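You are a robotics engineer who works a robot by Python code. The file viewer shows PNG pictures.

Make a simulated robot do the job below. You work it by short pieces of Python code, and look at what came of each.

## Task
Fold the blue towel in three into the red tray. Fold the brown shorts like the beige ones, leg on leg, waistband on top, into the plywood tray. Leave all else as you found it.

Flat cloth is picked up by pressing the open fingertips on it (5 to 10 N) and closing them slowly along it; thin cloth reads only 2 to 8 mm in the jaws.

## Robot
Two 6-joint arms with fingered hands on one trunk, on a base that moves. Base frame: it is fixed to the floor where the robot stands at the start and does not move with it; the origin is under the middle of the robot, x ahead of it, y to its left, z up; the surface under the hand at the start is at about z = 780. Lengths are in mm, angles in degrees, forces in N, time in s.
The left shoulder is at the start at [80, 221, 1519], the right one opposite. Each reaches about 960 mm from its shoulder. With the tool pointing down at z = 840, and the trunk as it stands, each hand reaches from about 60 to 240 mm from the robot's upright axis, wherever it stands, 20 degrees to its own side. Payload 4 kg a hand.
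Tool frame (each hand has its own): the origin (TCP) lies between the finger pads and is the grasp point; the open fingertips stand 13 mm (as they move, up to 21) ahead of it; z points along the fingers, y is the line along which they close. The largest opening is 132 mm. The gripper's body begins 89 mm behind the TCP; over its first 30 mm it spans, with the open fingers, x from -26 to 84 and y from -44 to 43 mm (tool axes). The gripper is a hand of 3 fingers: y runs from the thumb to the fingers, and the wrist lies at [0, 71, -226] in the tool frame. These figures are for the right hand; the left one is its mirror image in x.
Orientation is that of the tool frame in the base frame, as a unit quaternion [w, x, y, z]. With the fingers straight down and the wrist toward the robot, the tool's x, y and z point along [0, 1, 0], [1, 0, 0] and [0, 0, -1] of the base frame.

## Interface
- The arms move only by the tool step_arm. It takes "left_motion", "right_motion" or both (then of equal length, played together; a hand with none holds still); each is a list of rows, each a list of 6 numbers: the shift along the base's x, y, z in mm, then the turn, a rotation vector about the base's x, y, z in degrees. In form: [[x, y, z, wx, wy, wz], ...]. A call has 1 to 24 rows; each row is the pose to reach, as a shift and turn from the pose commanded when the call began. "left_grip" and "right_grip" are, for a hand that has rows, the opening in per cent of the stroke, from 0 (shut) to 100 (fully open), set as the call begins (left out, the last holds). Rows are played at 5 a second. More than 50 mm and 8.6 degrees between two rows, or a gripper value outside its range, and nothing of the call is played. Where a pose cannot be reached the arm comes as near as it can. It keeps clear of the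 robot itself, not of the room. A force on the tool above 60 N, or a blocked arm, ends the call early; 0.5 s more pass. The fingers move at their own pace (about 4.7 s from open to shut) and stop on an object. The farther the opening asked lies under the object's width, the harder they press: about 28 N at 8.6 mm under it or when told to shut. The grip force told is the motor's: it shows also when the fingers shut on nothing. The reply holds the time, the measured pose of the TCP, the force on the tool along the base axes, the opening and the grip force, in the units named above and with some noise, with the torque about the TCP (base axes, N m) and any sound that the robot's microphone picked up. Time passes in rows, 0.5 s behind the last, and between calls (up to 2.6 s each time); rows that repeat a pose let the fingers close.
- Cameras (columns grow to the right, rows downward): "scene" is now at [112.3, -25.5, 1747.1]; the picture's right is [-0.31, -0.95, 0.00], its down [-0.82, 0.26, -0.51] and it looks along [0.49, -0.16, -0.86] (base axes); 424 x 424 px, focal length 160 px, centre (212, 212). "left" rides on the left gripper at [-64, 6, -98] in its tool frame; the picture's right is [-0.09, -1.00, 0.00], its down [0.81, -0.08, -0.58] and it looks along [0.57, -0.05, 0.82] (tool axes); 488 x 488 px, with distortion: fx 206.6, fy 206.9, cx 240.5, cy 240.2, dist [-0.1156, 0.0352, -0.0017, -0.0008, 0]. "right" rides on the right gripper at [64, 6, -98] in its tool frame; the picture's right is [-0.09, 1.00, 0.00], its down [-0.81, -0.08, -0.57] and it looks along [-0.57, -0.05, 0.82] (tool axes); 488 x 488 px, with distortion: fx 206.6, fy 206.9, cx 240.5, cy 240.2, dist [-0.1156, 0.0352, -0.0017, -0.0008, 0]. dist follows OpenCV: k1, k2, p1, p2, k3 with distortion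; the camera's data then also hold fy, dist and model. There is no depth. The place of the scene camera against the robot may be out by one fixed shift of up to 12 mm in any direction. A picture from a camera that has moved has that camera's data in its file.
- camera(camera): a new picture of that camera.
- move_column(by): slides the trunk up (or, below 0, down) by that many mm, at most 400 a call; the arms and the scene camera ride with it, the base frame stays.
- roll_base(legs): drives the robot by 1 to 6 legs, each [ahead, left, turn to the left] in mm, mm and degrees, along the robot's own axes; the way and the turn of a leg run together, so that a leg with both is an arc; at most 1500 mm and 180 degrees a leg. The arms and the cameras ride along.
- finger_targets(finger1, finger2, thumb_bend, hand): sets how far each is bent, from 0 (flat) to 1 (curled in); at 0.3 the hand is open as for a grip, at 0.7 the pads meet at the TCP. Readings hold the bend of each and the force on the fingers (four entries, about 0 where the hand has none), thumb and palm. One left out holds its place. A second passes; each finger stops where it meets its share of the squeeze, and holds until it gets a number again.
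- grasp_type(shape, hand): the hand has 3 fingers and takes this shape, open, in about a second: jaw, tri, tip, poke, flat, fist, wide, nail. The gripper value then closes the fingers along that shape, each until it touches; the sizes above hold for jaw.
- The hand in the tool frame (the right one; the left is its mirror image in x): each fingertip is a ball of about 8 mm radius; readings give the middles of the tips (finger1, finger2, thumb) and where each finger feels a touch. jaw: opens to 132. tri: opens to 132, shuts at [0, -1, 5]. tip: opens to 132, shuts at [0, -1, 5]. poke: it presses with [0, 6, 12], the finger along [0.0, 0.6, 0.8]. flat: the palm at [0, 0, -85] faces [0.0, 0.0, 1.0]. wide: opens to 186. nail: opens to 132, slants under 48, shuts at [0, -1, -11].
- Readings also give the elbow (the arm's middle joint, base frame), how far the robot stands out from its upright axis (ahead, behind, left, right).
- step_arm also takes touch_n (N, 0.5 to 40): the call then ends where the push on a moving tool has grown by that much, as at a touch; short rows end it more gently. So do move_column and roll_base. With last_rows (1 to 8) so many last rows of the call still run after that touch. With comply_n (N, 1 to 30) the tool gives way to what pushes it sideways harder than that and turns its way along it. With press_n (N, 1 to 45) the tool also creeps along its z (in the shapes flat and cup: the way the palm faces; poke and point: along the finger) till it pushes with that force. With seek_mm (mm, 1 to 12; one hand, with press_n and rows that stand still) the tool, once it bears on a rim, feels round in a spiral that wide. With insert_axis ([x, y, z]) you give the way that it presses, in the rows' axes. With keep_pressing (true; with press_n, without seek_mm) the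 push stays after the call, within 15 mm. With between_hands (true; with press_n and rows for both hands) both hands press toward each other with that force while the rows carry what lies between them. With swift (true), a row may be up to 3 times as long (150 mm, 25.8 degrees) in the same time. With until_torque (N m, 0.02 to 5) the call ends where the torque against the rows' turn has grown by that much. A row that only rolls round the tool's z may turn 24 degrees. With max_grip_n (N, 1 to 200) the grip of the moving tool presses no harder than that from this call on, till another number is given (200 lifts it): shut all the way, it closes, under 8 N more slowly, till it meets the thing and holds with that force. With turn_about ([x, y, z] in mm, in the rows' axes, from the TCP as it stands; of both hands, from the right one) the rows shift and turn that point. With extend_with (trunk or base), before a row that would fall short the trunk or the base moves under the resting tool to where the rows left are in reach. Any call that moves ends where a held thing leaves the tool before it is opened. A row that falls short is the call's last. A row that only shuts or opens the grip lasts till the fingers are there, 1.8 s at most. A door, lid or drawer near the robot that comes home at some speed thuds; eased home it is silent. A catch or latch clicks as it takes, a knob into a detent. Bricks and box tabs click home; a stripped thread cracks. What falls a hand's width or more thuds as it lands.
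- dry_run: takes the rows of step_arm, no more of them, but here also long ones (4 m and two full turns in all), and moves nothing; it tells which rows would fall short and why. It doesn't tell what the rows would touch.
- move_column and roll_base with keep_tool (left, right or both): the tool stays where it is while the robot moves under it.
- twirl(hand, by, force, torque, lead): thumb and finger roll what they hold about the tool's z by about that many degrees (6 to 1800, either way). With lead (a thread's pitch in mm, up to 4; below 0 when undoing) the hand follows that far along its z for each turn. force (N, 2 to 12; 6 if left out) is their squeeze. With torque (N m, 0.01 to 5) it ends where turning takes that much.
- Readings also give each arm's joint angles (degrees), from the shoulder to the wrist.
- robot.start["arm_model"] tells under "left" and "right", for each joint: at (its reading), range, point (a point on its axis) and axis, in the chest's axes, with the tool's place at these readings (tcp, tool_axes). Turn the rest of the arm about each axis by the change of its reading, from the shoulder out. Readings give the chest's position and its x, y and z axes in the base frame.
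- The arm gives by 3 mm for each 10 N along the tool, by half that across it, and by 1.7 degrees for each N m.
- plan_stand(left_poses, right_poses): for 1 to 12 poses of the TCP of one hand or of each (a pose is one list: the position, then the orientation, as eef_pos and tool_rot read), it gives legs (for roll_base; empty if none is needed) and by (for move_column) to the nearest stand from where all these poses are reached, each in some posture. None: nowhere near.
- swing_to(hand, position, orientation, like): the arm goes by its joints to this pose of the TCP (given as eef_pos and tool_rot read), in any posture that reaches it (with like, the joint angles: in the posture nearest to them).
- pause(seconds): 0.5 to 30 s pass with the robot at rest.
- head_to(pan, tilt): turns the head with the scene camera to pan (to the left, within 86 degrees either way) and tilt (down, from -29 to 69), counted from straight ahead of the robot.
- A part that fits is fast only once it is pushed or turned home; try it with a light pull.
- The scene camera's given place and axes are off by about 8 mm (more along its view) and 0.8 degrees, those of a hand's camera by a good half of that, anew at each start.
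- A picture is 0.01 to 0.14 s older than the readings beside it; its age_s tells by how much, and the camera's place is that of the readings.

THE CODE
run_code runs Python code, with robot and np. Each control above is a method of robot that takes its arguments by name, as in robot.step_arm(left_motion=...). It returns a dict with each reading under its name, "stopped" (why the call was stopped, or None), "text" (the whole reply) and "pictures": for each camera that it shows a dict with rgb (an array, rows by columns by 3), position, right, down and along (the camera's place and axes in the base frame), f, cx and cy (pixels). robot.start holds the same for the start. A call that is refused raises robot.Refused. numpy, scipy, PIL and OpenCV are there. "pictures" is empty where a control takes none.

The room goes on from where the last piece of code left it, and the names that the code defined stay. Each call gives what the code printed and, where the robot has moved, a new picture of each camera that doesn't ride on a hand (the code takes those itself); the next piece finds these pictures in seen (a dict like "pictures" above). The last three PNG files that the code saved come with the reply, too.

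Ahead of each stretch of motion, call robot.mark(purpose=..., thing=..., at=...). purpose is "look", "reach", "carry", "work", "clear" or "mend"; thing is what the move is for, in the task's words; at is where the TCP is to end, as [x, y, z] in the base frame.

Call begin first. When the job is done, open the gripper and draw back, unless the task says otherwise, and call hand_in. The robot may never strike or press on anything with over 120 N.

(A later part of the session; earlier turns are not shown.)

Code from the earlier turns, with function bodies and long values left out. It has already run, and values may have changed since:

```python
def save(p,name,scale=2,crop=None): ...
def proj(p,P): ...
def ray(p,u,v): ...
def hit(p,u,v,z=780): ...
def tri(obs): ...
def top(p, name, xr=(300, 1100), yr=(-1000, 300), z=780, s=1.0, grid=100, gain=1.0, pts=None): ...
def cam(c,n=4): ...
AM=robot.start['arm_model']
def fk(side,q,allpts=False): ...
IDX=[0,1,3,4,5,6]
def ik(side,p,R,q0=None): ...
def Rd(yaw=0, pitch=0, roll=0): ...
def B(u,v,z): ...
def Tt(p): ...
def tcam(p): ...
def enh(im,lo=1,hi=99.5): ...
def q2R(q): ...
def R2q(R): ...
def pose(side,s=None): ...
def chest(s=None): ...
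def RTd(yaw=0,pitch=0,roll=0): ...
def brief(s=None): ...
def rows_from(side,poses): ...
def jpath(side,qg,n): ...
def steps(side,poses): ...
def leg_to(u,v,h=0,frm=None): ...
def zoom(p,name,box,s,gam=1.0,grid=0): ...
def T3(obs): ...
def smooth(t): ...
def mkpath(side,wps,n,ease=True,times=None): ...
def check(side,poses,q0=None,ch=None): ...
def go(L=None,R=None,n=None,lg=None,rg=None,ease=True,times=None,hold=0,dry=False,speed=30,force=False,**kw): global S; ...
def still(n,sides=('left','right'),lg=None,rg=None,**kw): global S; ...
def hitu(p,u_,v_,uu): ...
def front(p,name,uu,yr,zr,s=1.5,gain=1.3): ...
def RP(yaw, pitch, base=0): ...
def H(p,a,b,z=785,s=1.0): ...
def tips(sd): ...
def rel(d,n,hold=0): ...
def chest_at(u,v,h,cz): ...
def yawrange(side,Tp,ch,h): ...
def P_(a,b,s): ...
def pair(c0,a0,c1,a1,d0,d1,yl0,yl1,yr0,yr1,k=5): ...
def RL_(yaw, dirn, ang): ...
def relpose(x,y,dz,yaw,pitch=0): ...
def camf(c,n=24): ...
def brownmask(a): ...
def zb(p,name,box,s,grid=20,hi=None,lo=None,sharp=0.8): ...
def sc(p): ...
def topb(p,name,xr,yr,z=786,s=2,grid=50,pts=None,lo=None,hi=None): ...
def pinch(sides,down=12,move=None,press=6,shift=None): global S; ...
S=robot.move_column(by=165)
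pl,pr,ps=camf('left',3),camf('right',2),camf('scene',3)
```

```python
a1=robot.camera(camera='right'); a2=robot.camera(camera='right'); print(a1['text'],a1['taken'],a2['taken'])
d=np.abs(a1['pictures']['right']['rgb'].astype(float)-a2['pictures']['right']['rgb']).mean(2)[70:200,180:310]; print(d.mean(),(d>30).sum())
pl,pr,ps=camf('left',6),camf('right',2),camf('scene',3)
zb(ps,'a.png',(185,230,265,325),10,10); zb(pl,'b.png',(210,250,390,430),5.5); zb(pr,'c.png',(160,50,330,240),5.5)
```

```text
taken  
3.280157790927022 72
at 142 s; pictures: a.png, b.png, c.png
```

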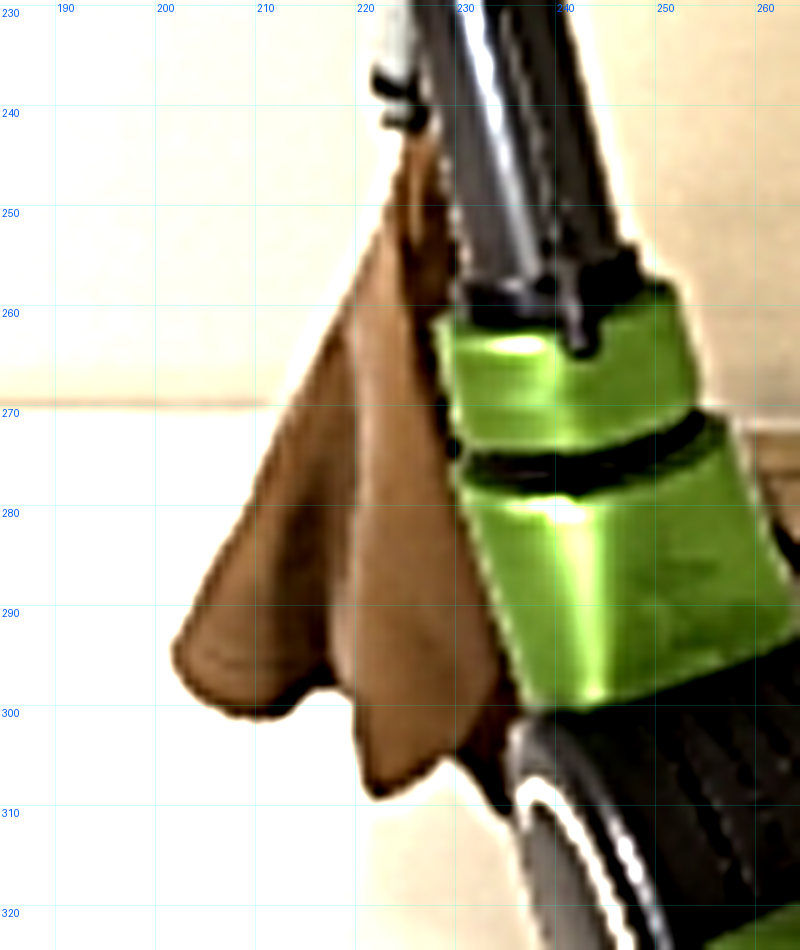

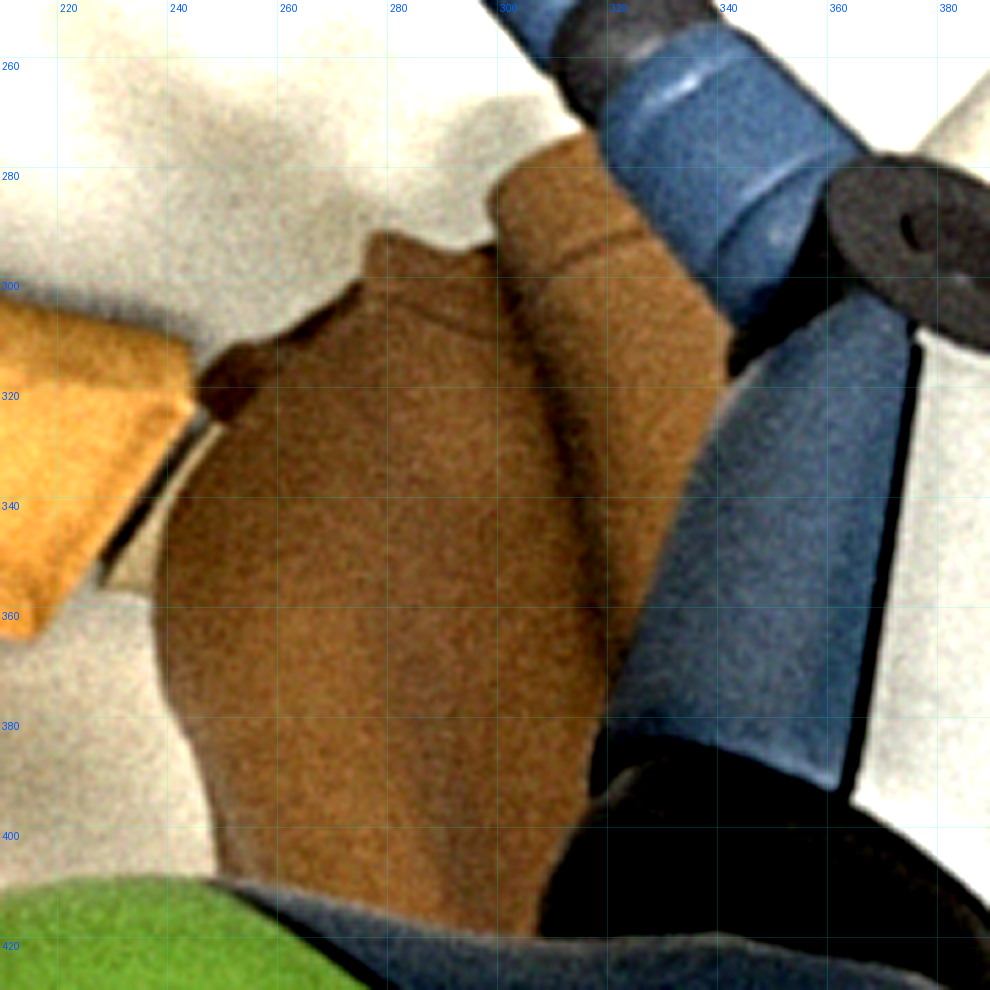

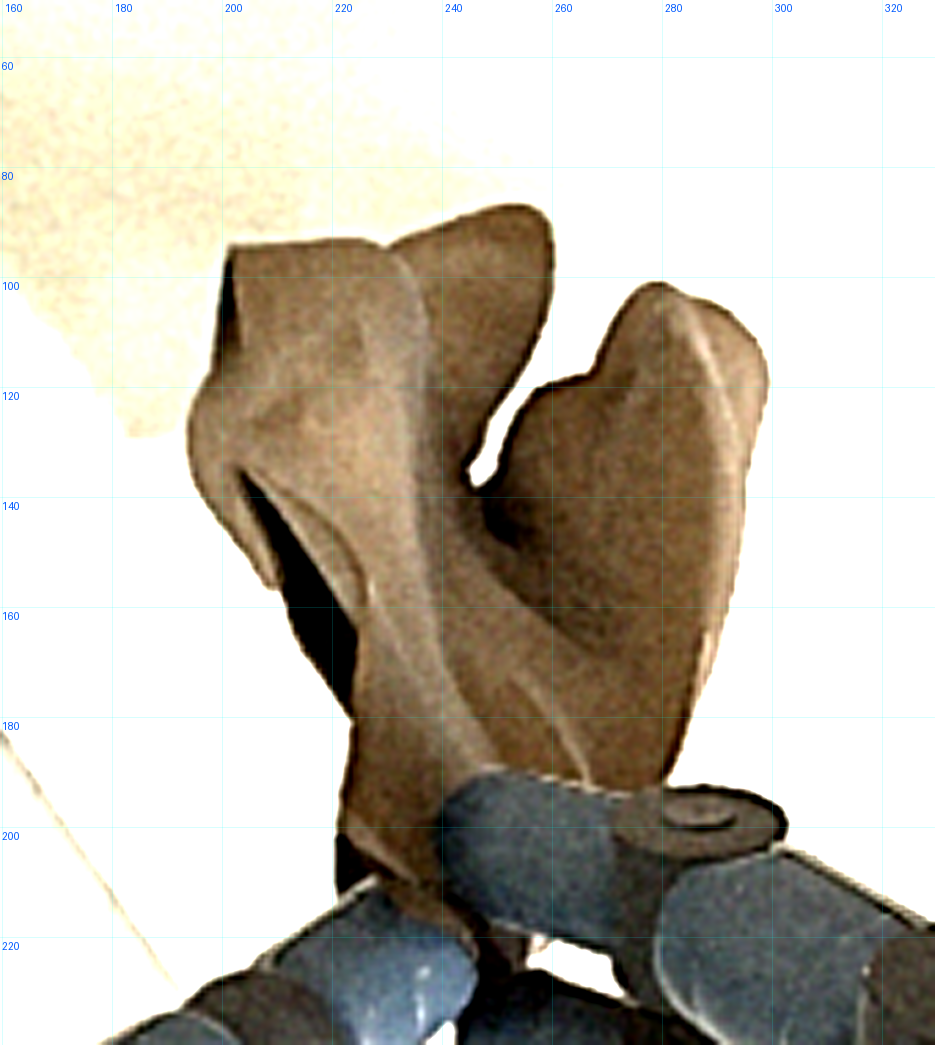

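```python
q=sc(ps)
print('waist corner',T3([(q,222,309.5),(pl,277.5,291.5)]))
print('waist valley',T3([(q,218,298),(pl,300,295)]))
print('side bulge',T3([(q,233,296),(pl,240,340)]))
print('low right',T3([(q,235.5,311),(pl,250,313)]))
print('left flute',T3([(q,205,299),(pl,317,273)]))
for nm,(a,b) in dict(c=(201,94),l2=(254,87),n1=(279,101),n2=(298,115),k=(209,157)).items(): print(nm,[H(pr,a,b,z).round() for z in (860,950,1050)])
print(proj(pr,B(*T3([(q,222,309.5),(pl,277.5,291.5)])[0])))
```

```text
waist corner (array([ 868.5, -212.5,  928.6]), array([1.5, 3.4]))
waist valley (array([ 915.6, -192.4,  946.5]), array([0.1, 0.2]))
side bulge (array([ 833.7, -265.4, 1041.4]), array([ 6.5, 16.2]))
low right (array([ 841.1, -284.8,  945.6]), array([0.4, 0.7]))
left flute (array([ 903.7, -117. ,  959. ]), array([0.1, 0.4]))
c [array([ 960., -348.,  860.]), array([ 948., -340.,  950.]), array([ 934., -330., 1050.])]
l2 [array([ 829., -302.,  860.]), array([ 835., -300.,  950.]), array([ 842., -298., 1050.])]
n1 [array([ 782., -246.,  860.]), array([ 795., -252.,  950.]), array([ 809., -258., 1050.])]
n2 [array([ 746., -193.,  860.]), array([ 764., -206.,  950.]), array([ 784., -221., 1050.])]
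k [array([1022., -197.,  860.]), array([1000., -210.,  950.]), array([ 977., -224., 1050.])]
[255.5236425  131.00659914]
at 142 s; pictures: none, as the robot has not moved
```

```python
robot.mark(purpose='work',thing='brown shorts',at=list(B(950,-50,1380)))
Rw=[((920,-150,1395),RL_(110,15,20)),((950,-50,1385),RL_(55,15,38))]
e,qq=check('right',mkpath('right',Rw,14)); print(e.round(),qq[::3].round())
go(L=[((770,190,1129),RTd(-160))],R=Rw,n=24)
```

```text
[ 0.  0.  0.  0.  0.  0.  0.  7. 21. 31. 37. 38. 37. 34.] [[ -20.   54.    0.   87.  -27. -106. -151.]
 [ -24.   54.    0.   85.  -38. -107. -130.]
 [ -29.   56.    0.   78.  -49. -113. -101.]
 [ -31.   60.    0.   66.  -41. -115.  -65.]
 [ -33.   68.    0.   49.  -31. -115.  -34.]]
DRY 24 left hand would fall short: row 18, 19, 20, 21, 22, 23, 24 (row 18: joint 6 at its end (1 is at the shoulder); short by 10.0 mm and 0.0 degrees; no clear posture reaches the last pose from here; it does with the base 71.0 mm ahead and 71.0 to the left; it does with the tool turned by [15.0, 2.0, 0.0] degrees about the base axes; with extend_with the robot looks for a place from which the rows are in reach)
right hand would fall short: row 14, 15, 16, 17, 18, 19, 20, 21, 22, 23, 24 (row 14: joint 5 at its end (1 is at the shoulder); short by 8.0 mm and 5.0 degrees; no clear posture reaches the last pose from here; it does with the base 0.0 mm ahead and 600.0 to the left; it does with the tool turned by [0.0, -15.0, -1.0] degrees about the base axes; with extend_with the robot looks for a place from which the rows are in reach)
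left fingertips at the last pose, as now bent (base frame): [[750.0, 32.0, 1125.0], [754.0, 8.0, 1125.0], [833.0, 31.0, 1126.0]]
right fingertips at the last pose, as now bent (base frame): [[917.0, -234.0, 1379.0], [929.0, -252.0, 1390.0], [915.0, -252.0, 1380.0]]
at 142 s; pictures: scene
```

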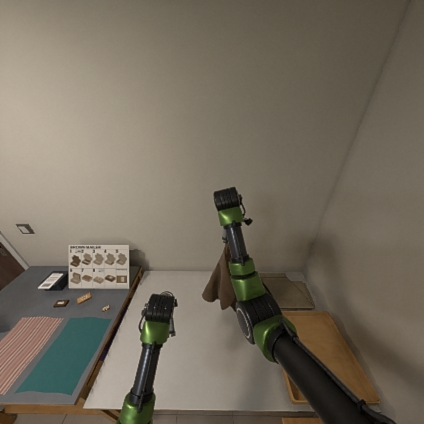

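```python
pl,pr,ps=camf('left',3),camf('right',2),camf('scene',3)
zb(ps,'a.png',(140,225,240,325),9,10); zb(pl,'b.png',(190,230,410,430),4.8); save(np.clip(pr['rgb']*1.6,0,255),'c.png',2)
```

```text
at 142 s; pictures: a.png, b.png, c.png
```

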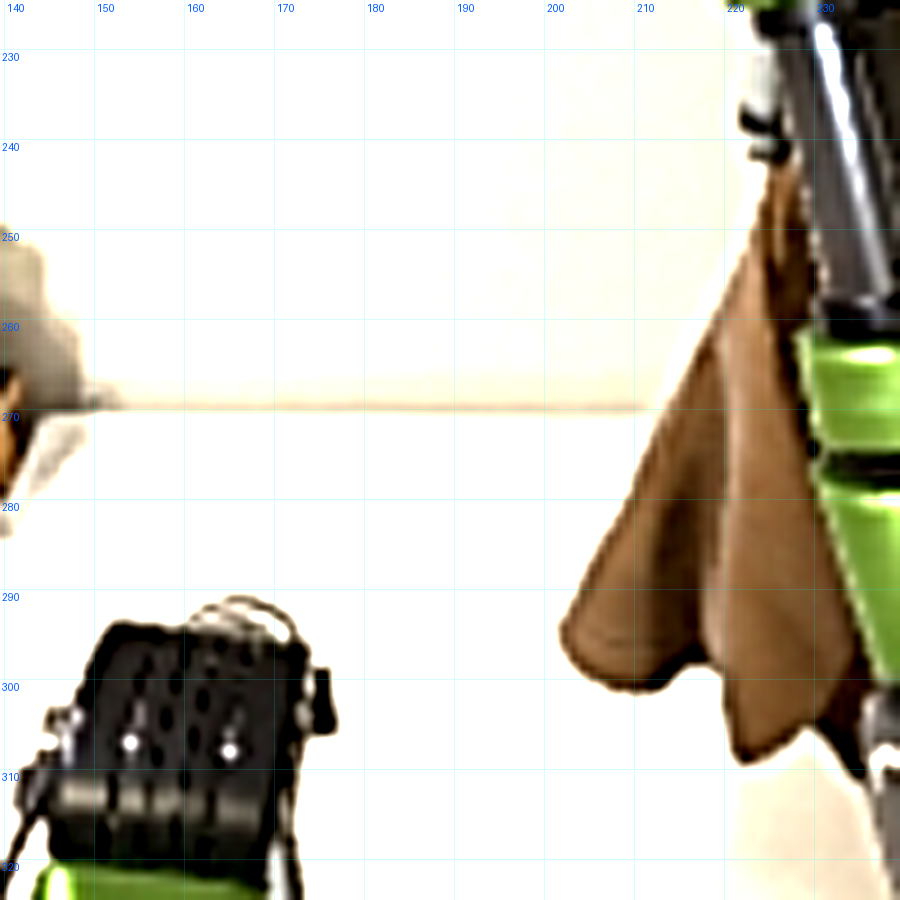

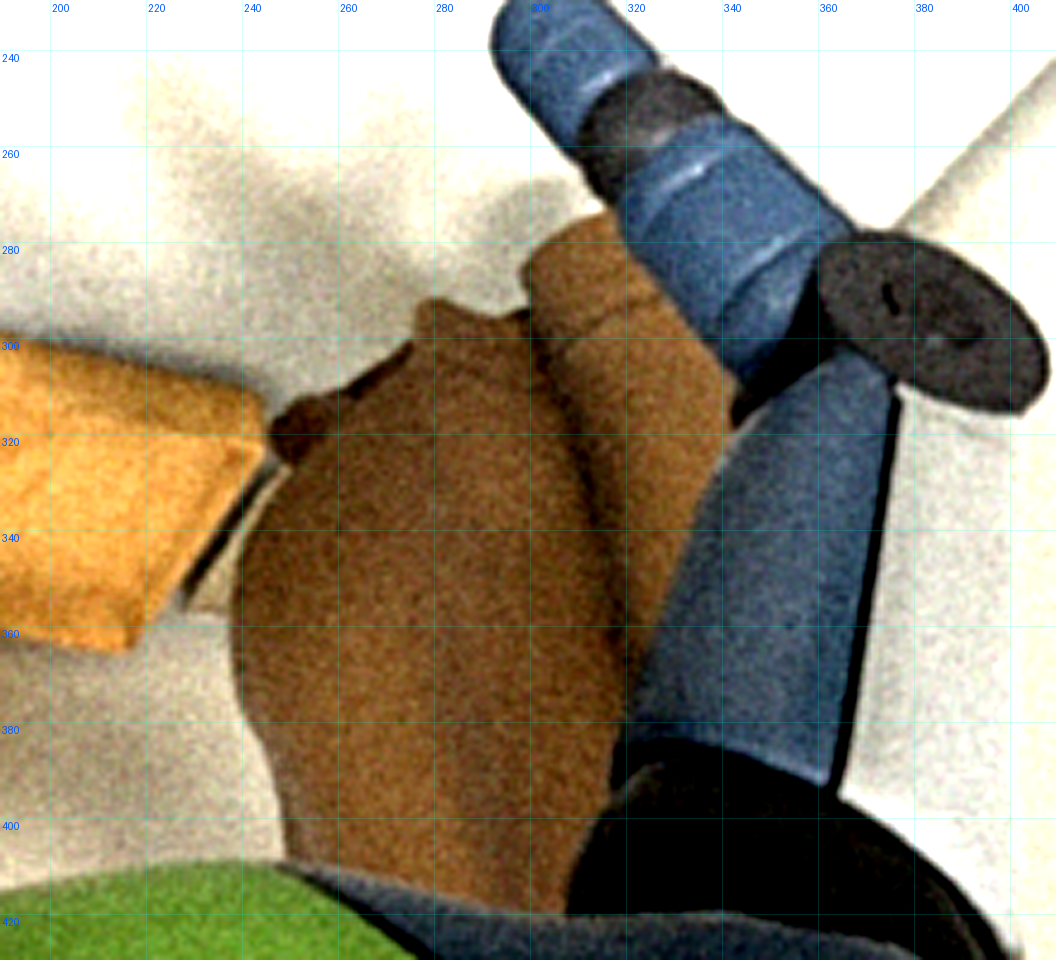

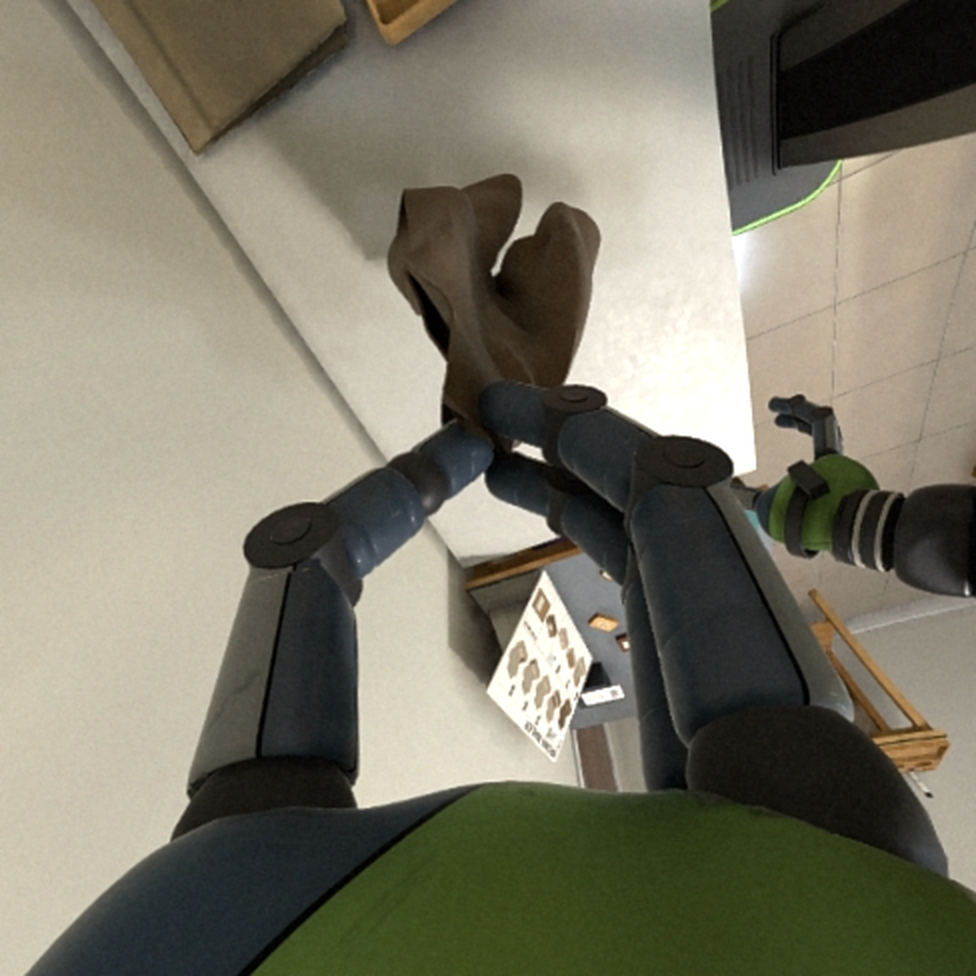

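```python
def minlean(side,Tp,yaw,q0,ch=None,margin=4,dirs=None):
    c,C=ch or chest(); sh=Tt(c+C@np.array([74,221 if side=='left' else -221,0])); d=np.degrees(np.arctan2(Tp[1]-sh[1],Tp[0]-sh[0]))
    rg=np.array(AM[side]['range'])
    for ang in range(0,91,5):
        R=RL_(yaw,d,ang); e,qq=check(side,[(B(*Tp),R)],q0=q0,ch=(c,C)); qq=qq[0]
        if e[0]<1 and np.all(((qq>rg[:,0]+margin)&(qq<rg[:,1]-margin))[IDX]): return ang,round(d),qq.round()
    return None
for yaw in (55,75):
  for p in [(950,-50,1340),(950,-50,1280),(900,-85,1235),(835,-135,1160),(740,-215,1060),(650,-290,960)]:
    print(yaw,p,minlean('right',p,yaw,[-30,40,0,70,-30,-100,-60]))
```

```text
55 (950, -50, 1340) (55, 27, array([ -31.,   46.,    0.,   81.,  -19., -109.,  -25.]))
55 (950, -50, 1280) (45, 27, array([ -31.,   49.,    0.,   70.,  -19., -110.,  -26.]))
55 (900, -85, 1235) (50, 27, array([ -30.,   33.,    0.,   89.,  -20., -109.,  -25.]))
55 (835, -135, 1160) (45, 25, array([ -30.,   20.,    0.,   98.,  -20., -110.,  -27.]))
55 (740, -215, 1060) (35, 21, array([ -27.,    4.,    0.,  105.,  -22., -110.,  -29.]))
55 (650, -290, 960) (20, 16, array([ -23.,   -5.,    0.,  101.,  -24., -110.,  -33.]))
75 (950, -50, 1340) (45, 27, array([ -32.,   51.,    0.,   75.,  -31., -110.,  -46.]))
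75 (950, -50, 1280) (20, 27, array([ -32.,   70.,    0.,   31.,  -29., -110.,  -46.]))
75 (900, -85, 1235) (40, 27, array([ -32.,   38.,    0.,   83.,  -31., -110.,  -46.]))
75 (835, -135, 1160) (40, 25, array([ -32.,   21.,    0.,   97.,  -32., -107.,  -45.]))
75 (740, -215, 1060) (30, 21, array([ -30.,    5.,    0.,  104.,  -33., -107.,  -48.]))
75 (650, -290, 960) (10, 16, array([ -25.,   -2.,    0.,   97.,  -33., -110.,  -55.]))
at 142 s; pictures: none, as the robot has not moved
```

```python
robot.mark(purpose='work',thing='brown shorts',at=list(B(950,-50,1350)))
Rw=[((920,-150,1380),RL_(112,22,30)),((950,-50,1350),RL_(65,27,53))]
e,qq=check('right',mkpath('right',Rw,14)); print(e.round(),qq[::3].round())
ok=go(L=[((770,170,1129),RTd(-150))],R=Rw,n=24)
```

```text
[0. 0. 0. 0. 0. 0. 0. 0. 0. 0. 0. 0. 0. 0.] [[ -20.   54.    0.   87.  -26. -106. -151.]
 [ -22.   51.    0.   90.  -34. -105. -130.]
 [ -28.   48.    0.   90.  -44. -106. -100.]
 [ -29.   48.    0.   86.  -37. -111.  -68.]
 [ -31.   48.    0.   82.  -28. -110.  -41.]]
t 147.8 stopped None base(T) [ 216. -168.] head 0.0 chest z 1571.2
  left T [ 769.1  169.3 1130. ] yaw -150.3 z [-0. -0. -1.] F [ 0.9 -0.3  0.3] gap 64.7 grip 0.1 ff [0.1, 0.0, 0.0, 0.0, 0.0, 0.0] q [  12   10    0  111  -12  -84 -164]
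  right T [ 948.6  -50.4 1350.7] yaw 79.2 z [ 0.71  0.36 -0.61] F [-0.6  1.  -0.1] gap 0.0 grip 27.3 ff [0.0, 0.0, 0.0, 0.0, 0.1, 0.0] q [ -32   47    0   82  -27 -110  -36]
   ["left joints allow a turn about the tool's z of: [0.0, -70.0]", "right joints allow a turn about the tool's z of: [20.0, -130.0]"]
at 148 s; pictures: scene
```

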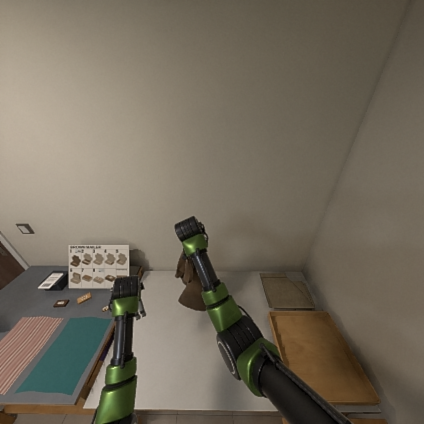

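```python
pl,pr,ps=camf('left',2),camf('right',1),camf('scene',2)
zb(ps,'a.png',(150,235,240,325),10,10); zb(pl,'b.png',(150,230,410,440),4.2); save(np.clip(pr['rgb']*1.6,0,255),'c.png',2)
```

```text
at 150 s; pictures: a.png, b.png, c.png
```

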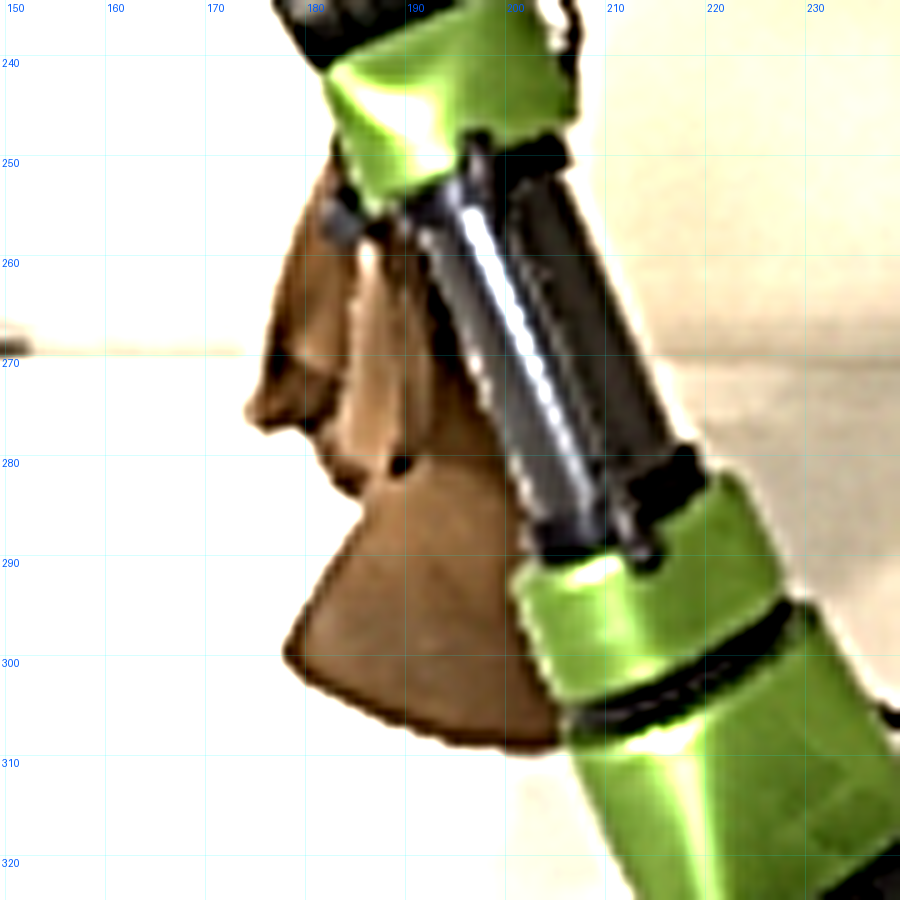

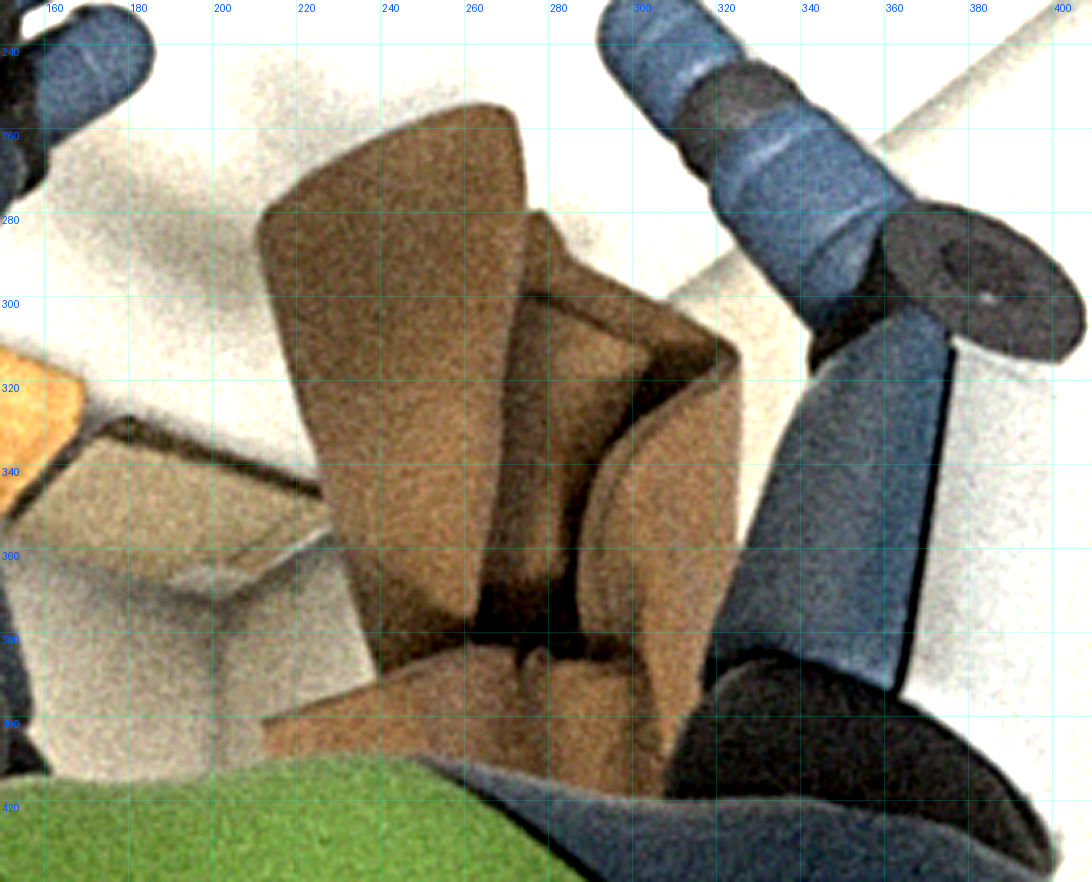

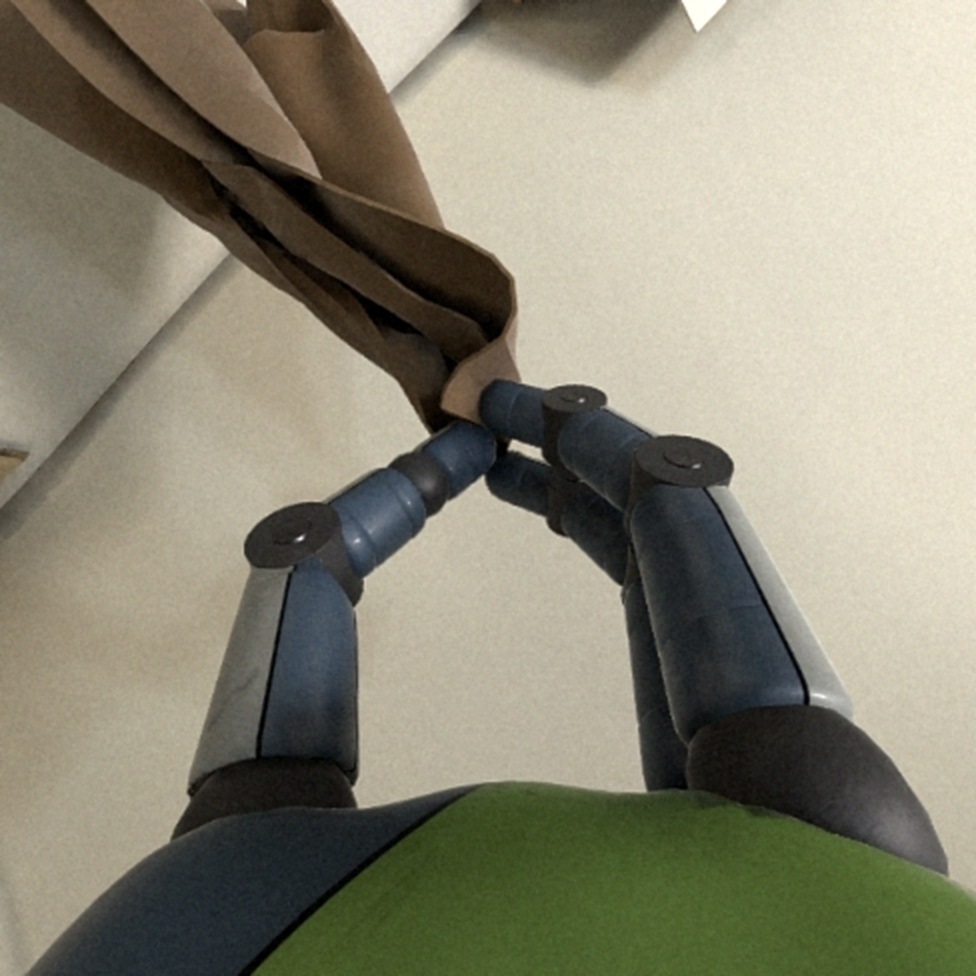

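```python
pl,pr,ps=camf('left',6),camf('right',1),camf('scene',2)
zb(ps,'a.png',(150,235,240,325),10,10); zb(pl,'b.png',(150,230,410,440),4.2)
print(H(pl,277,280,880),H(pl,323,312,990),H(pl,268,255,890),H(pl,212,280,890),T3([(pl,268,255),(sc(ps),178,300)]))
```

```text
[1010.8  -24.   880. ] [1057.1   37.5  990. ] [937.3  29.2 890. ] [ 878.7 -104.1  890. ] (array([920.9,  45.5, 919. ]), array([0.5, 0.2]))
at 150 s; pictures: a.png, b.png
```

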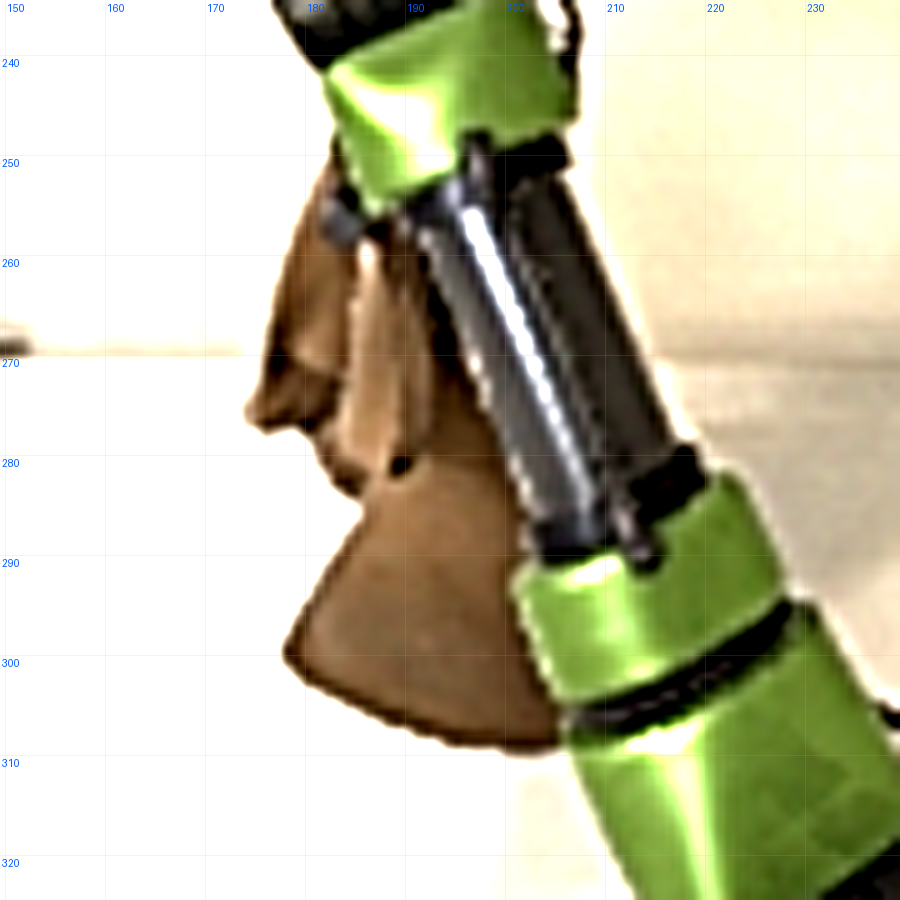

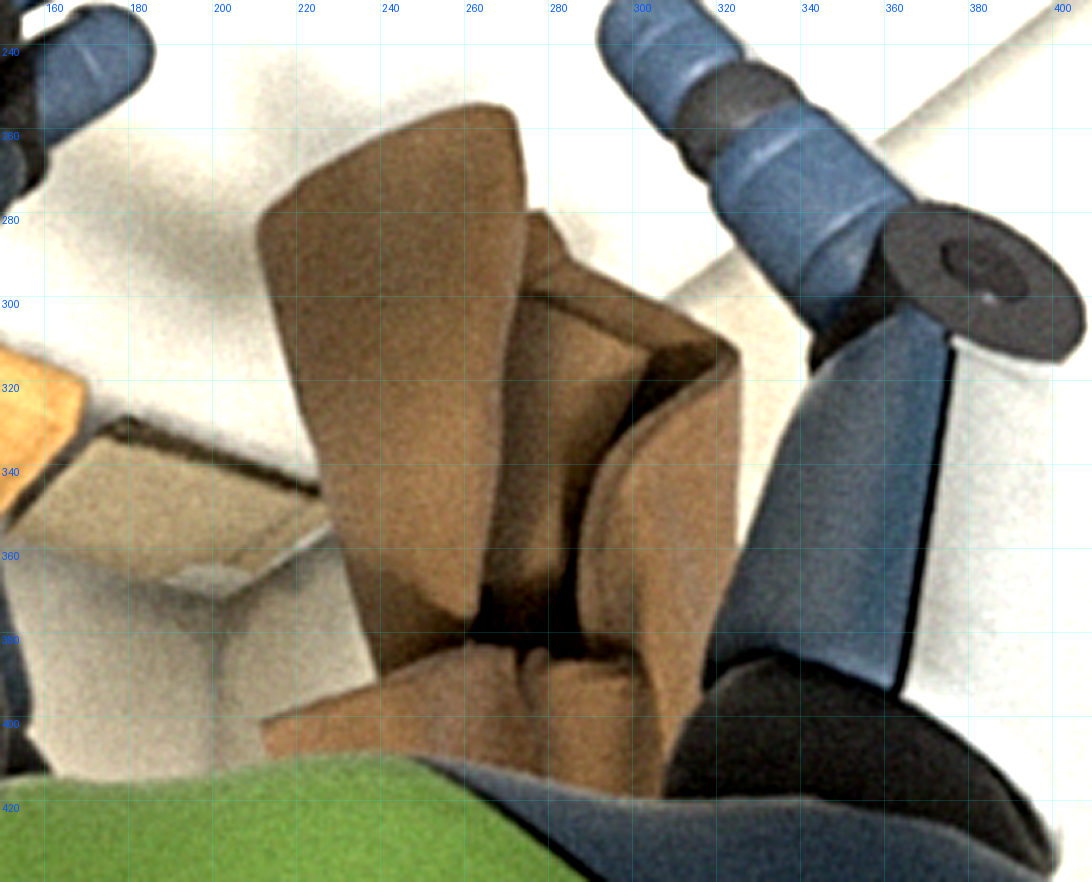

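```python
robot.mark(purpose='work',thing='brown shorts',at=list(B(560,-200,925)))
Rw=[((943,-53,1275),RL_(65,27,52)),((905,-67,1233),RL_(68,27,50)),((822,-98,1158),RL_(80,27,45)),((710,-140,1058),RL_(105,27,33)),((605,-180,965),RL_(130,27,18)),((560,-200,925),RL_(145,27,8))]
e,qq=check('right',mkpath('right',Rw,14)); print(e.round(),qq[::3].round())
ok=go(R=Rw,n=24)
pl,pr,ps=camf('left',8),camf('right',4),camf('scene',12)
topb(sc(ps),'a.png',(500,1150),(-400,200),z=795,s=1.6); topb(pl,'b.png',(500,1150),(-400,200),z=795,s=1.6)
```

```text
[0. 0. 0. 0. 0. 0. 0. 0. 0. 0. 0. 0. 0. 0.] [[ -32.   45.    0.   80.  -26. -107.  -34.]
 [ -33.   32.    0.   88.  -28. -103.  -36.]
 [ -38.   12.    0.  101.  -38.  -99.  -50.]
 [ -45.   -5.    0.  105.  -45.  -90.  -67.]
 [ -50.  -14.    0.  103.  -45.  -81.  -82.]]
t 155.6 stopped None base(T) [ 216. -168.] head 0.0 chest z 1571.2
  left T [ 768.9  168.4 1130.4] yaw -150.3 z [-0. -0. -1.] F [ 0.7 -0.1  0.1] gap 64.7 grip 0.1 ff [0.0, 0.0, 0.0, 0.1, 0.1, 0.0] q [  12   11    0  111  -12  -83 -164]
  right T [ 560.1 -199.7  925.7] yaw 144.7 z [ 0.12  0.07 -0.99] F [ 0.9  0.8 -0.5] gap 0.0 grip 28.3 ff [0.1, 0.0, 0.1, 0.0, 0.1, 0.1] q [-50 -15   0 102 -44 -79 -87]
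   ["right joints allow a turn about the tool's z of: [60.0, -60.0]"]
at 157 s; pictures: scene, a.png, b.png
```

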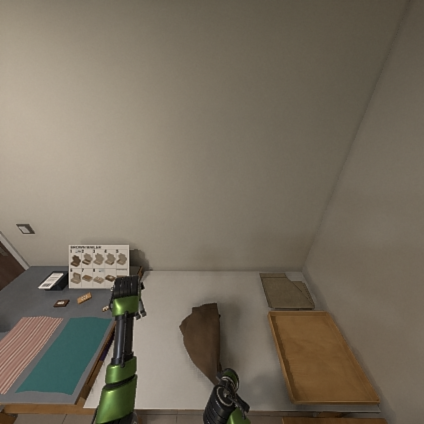

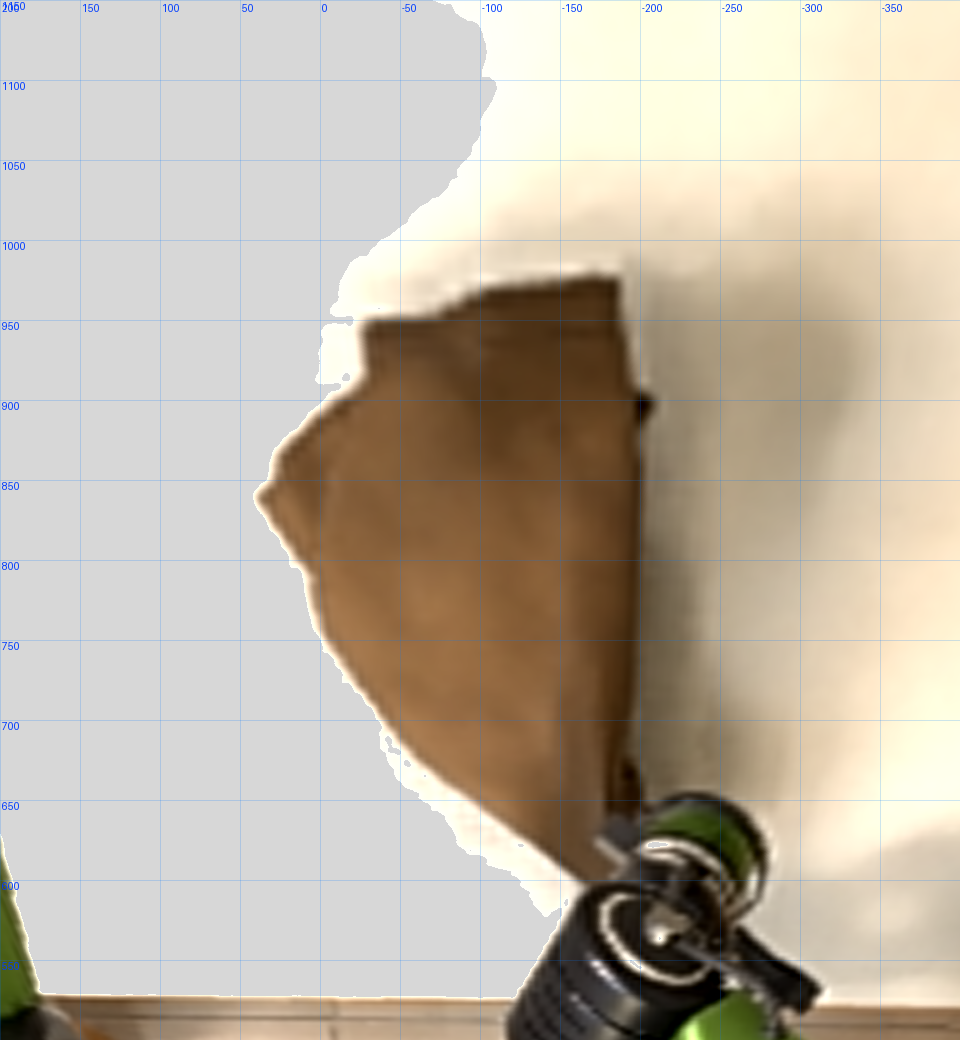

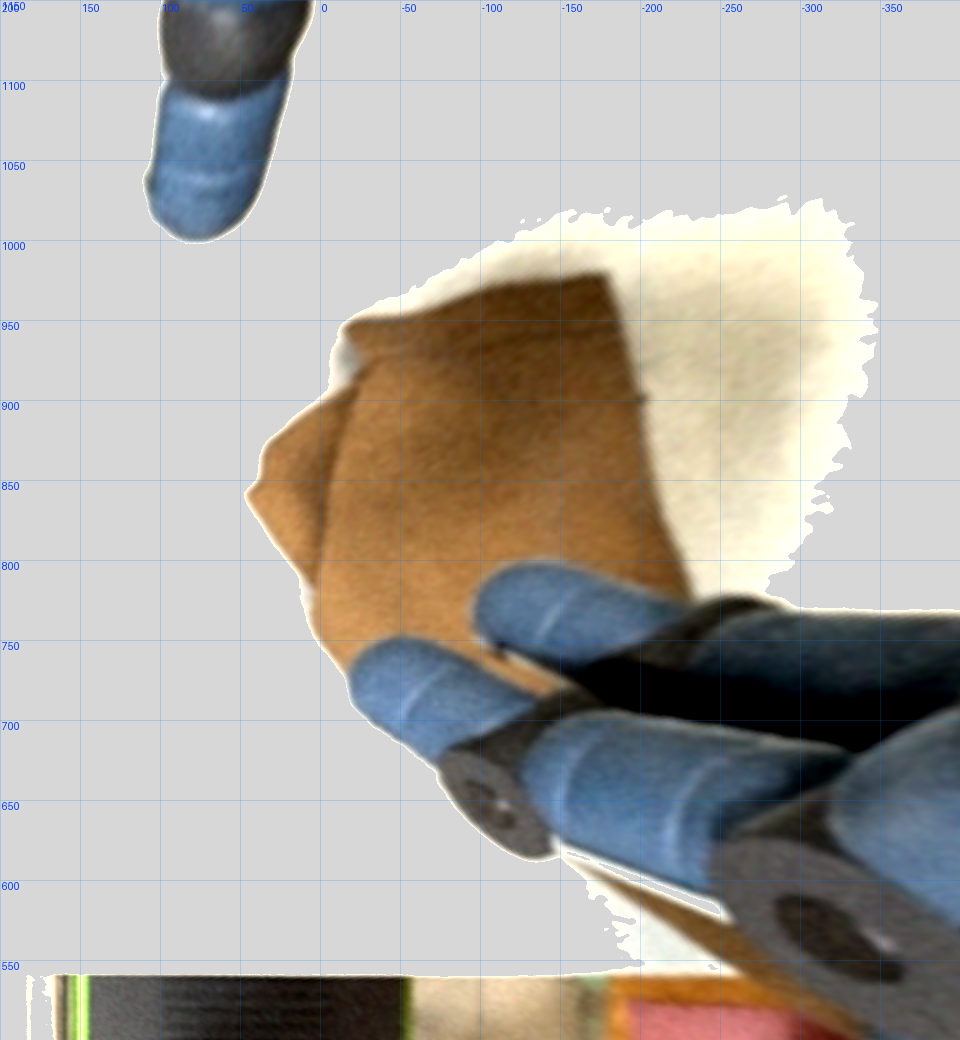

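```python
robot.mark(purpose='clear',thing='brown shorts',at=list(B(600,-215,850)))
go(L=[((830,90,1130),RTd(-157))],R=[((590,-215,845),RL_(150,27,5))],n=6)
go(L=[((870,40,1125),RTd(-160))],R=[((590,-217,850),None)],n=4,rg=40,lg=36,ease=False)
robot.mark(purpose='reach',thing='brown shorts',at=list(B(935,-42,810)))
go(L=[((930,-35,1090),RTd(-165,3))],R=[((600,-235,900),None),((760,-340,1130),RTd(160))],n=11)
S=robot.move_column(by=-215); brief()
pl,pr,ps=camf('left',10),camf('right',8),camf('scene',8)
topb(pl,'a.png',(800,1020),(-220,80),z=790,s=3.4,grid=20,pts=tips('left')); zb(pr,'b.png',(60,170,400,400),3.2); save(np.clip(pl['rgb']*1.6,0,255),'c.png',2)
```

```text
t 159.6 stopped None base(T) [ 216. -168.] head 0.0 chest z 1571.2
  left T [ 830.7   90.5 1129.6] yaw -156.8 z [ 0.  0. -1.] F [0.3 0.2 0. ] gap 64.7 grip 0.0 ff [0.1, 0.0, 0.0, 0.0, 0.0, 0.1] q [   2   18    0  101  -14  -81 -161]
  right T [ 590.1 -215.1  844.5] yaw 149.9 z [ 0.08  0.04 -1.  ] F [-0.4  0.   1.5] gap 0.0 grip 28.1 ff [0.0, 0.0, 0.1, 0.1, 0.0, 0.0] q [-43  -9   0  84 -45 -64 -89]
   ["left joints allow a turn about the tool's z of: [10.0, -70.0]", "right joints allow a turn about the tool's z of: [290.0, -50.0]"]
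t 161.0 stopped None base(T) [ 216. -168.] head 0.0 chest z 1571.2
  left T [ 870.    40.4 1124.5] yaw -160.0 z [ 0. -0. -1.] F [0.3 0.3 0.1] gap 46.4 grip 0.1 ff [0.1, 0.0, 0.0, 0.0, 0.0, 0.1] q [  -4   23    0   92  -15  -78 -158]
  right T [ 589.6 -217.   849.9] yaw 149.9 z [ 0.08  0.04 -1.  ] F [ 0.1  0.4 -0.6] gap 53.4 grip 0.0 ff [0.0, 0.0, 0.0, 0.0, 0.0, 0.0] q [-43 -10   0  85 -44 -64 -90]
   ["left joints allow a turn about the tool's z of: [10.0, -80.0]", "right joints allow a turn about the tool's z of: [290.0, -50.0]"]
t 163.8 stopped None base(T) [ 216. -168.] head 0.0 chest z 1571.2
  left T [ 929.8  -35.6 1090.1] yaw -164.9 z [-0.05 -0.01 -1.  ] F [-0.1  0.3  0.3] gap 47.2 grip 0.1 ff [0.1, 0.1, 0.0, 0.0, 0.0, 0.1] q [ -10   34    0   69  -16  -69 -154]
  right T [ 760.3 -340.4 1130.1] yaw 160.2 z [ 0.  0. -1.] F [-0.8 -0.3 -0.2] gap 53.4 grip 0.0 ff [0.0, 0.0, 0.0, 0.0, 0.0, 0.1] q [ -11    9    0  114  -19  -86 -154]
   ["left joints allow a turn about the tool's z of: [10.0, -80.0]", "right joints allow a turn about the tool's z of: [60.0, -10.0]"]
t 166.9 stopped None base(T) [ 216. -168.] head 0.0 chest z 1356.7
  left T [929.9 -35.3 876.3] yaw -164.8 z [-0.05 -0.01 -1.  ] F [-0.   0.1  0.2] gap 47.2 grip 0.1 ff [0.1, 0.0, 0.0, 0.0, 0.0, 0.1] q [ -10   34    0   69  -16  -69 -154]
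  right T [ 760.7 -340.6  915.9] yaw 160.2 z [ 0. -0. -1.] F [-0.1  0.2  0.4] gap 53.4 grip 0.1 ff [0.0, 0.0, 0.0, 0.0, 0.0, 0.0] q [ -11    9    0  114  -19  -86 -154]
at 167 s; pictures: scene, a.png, b.png, c.png
```

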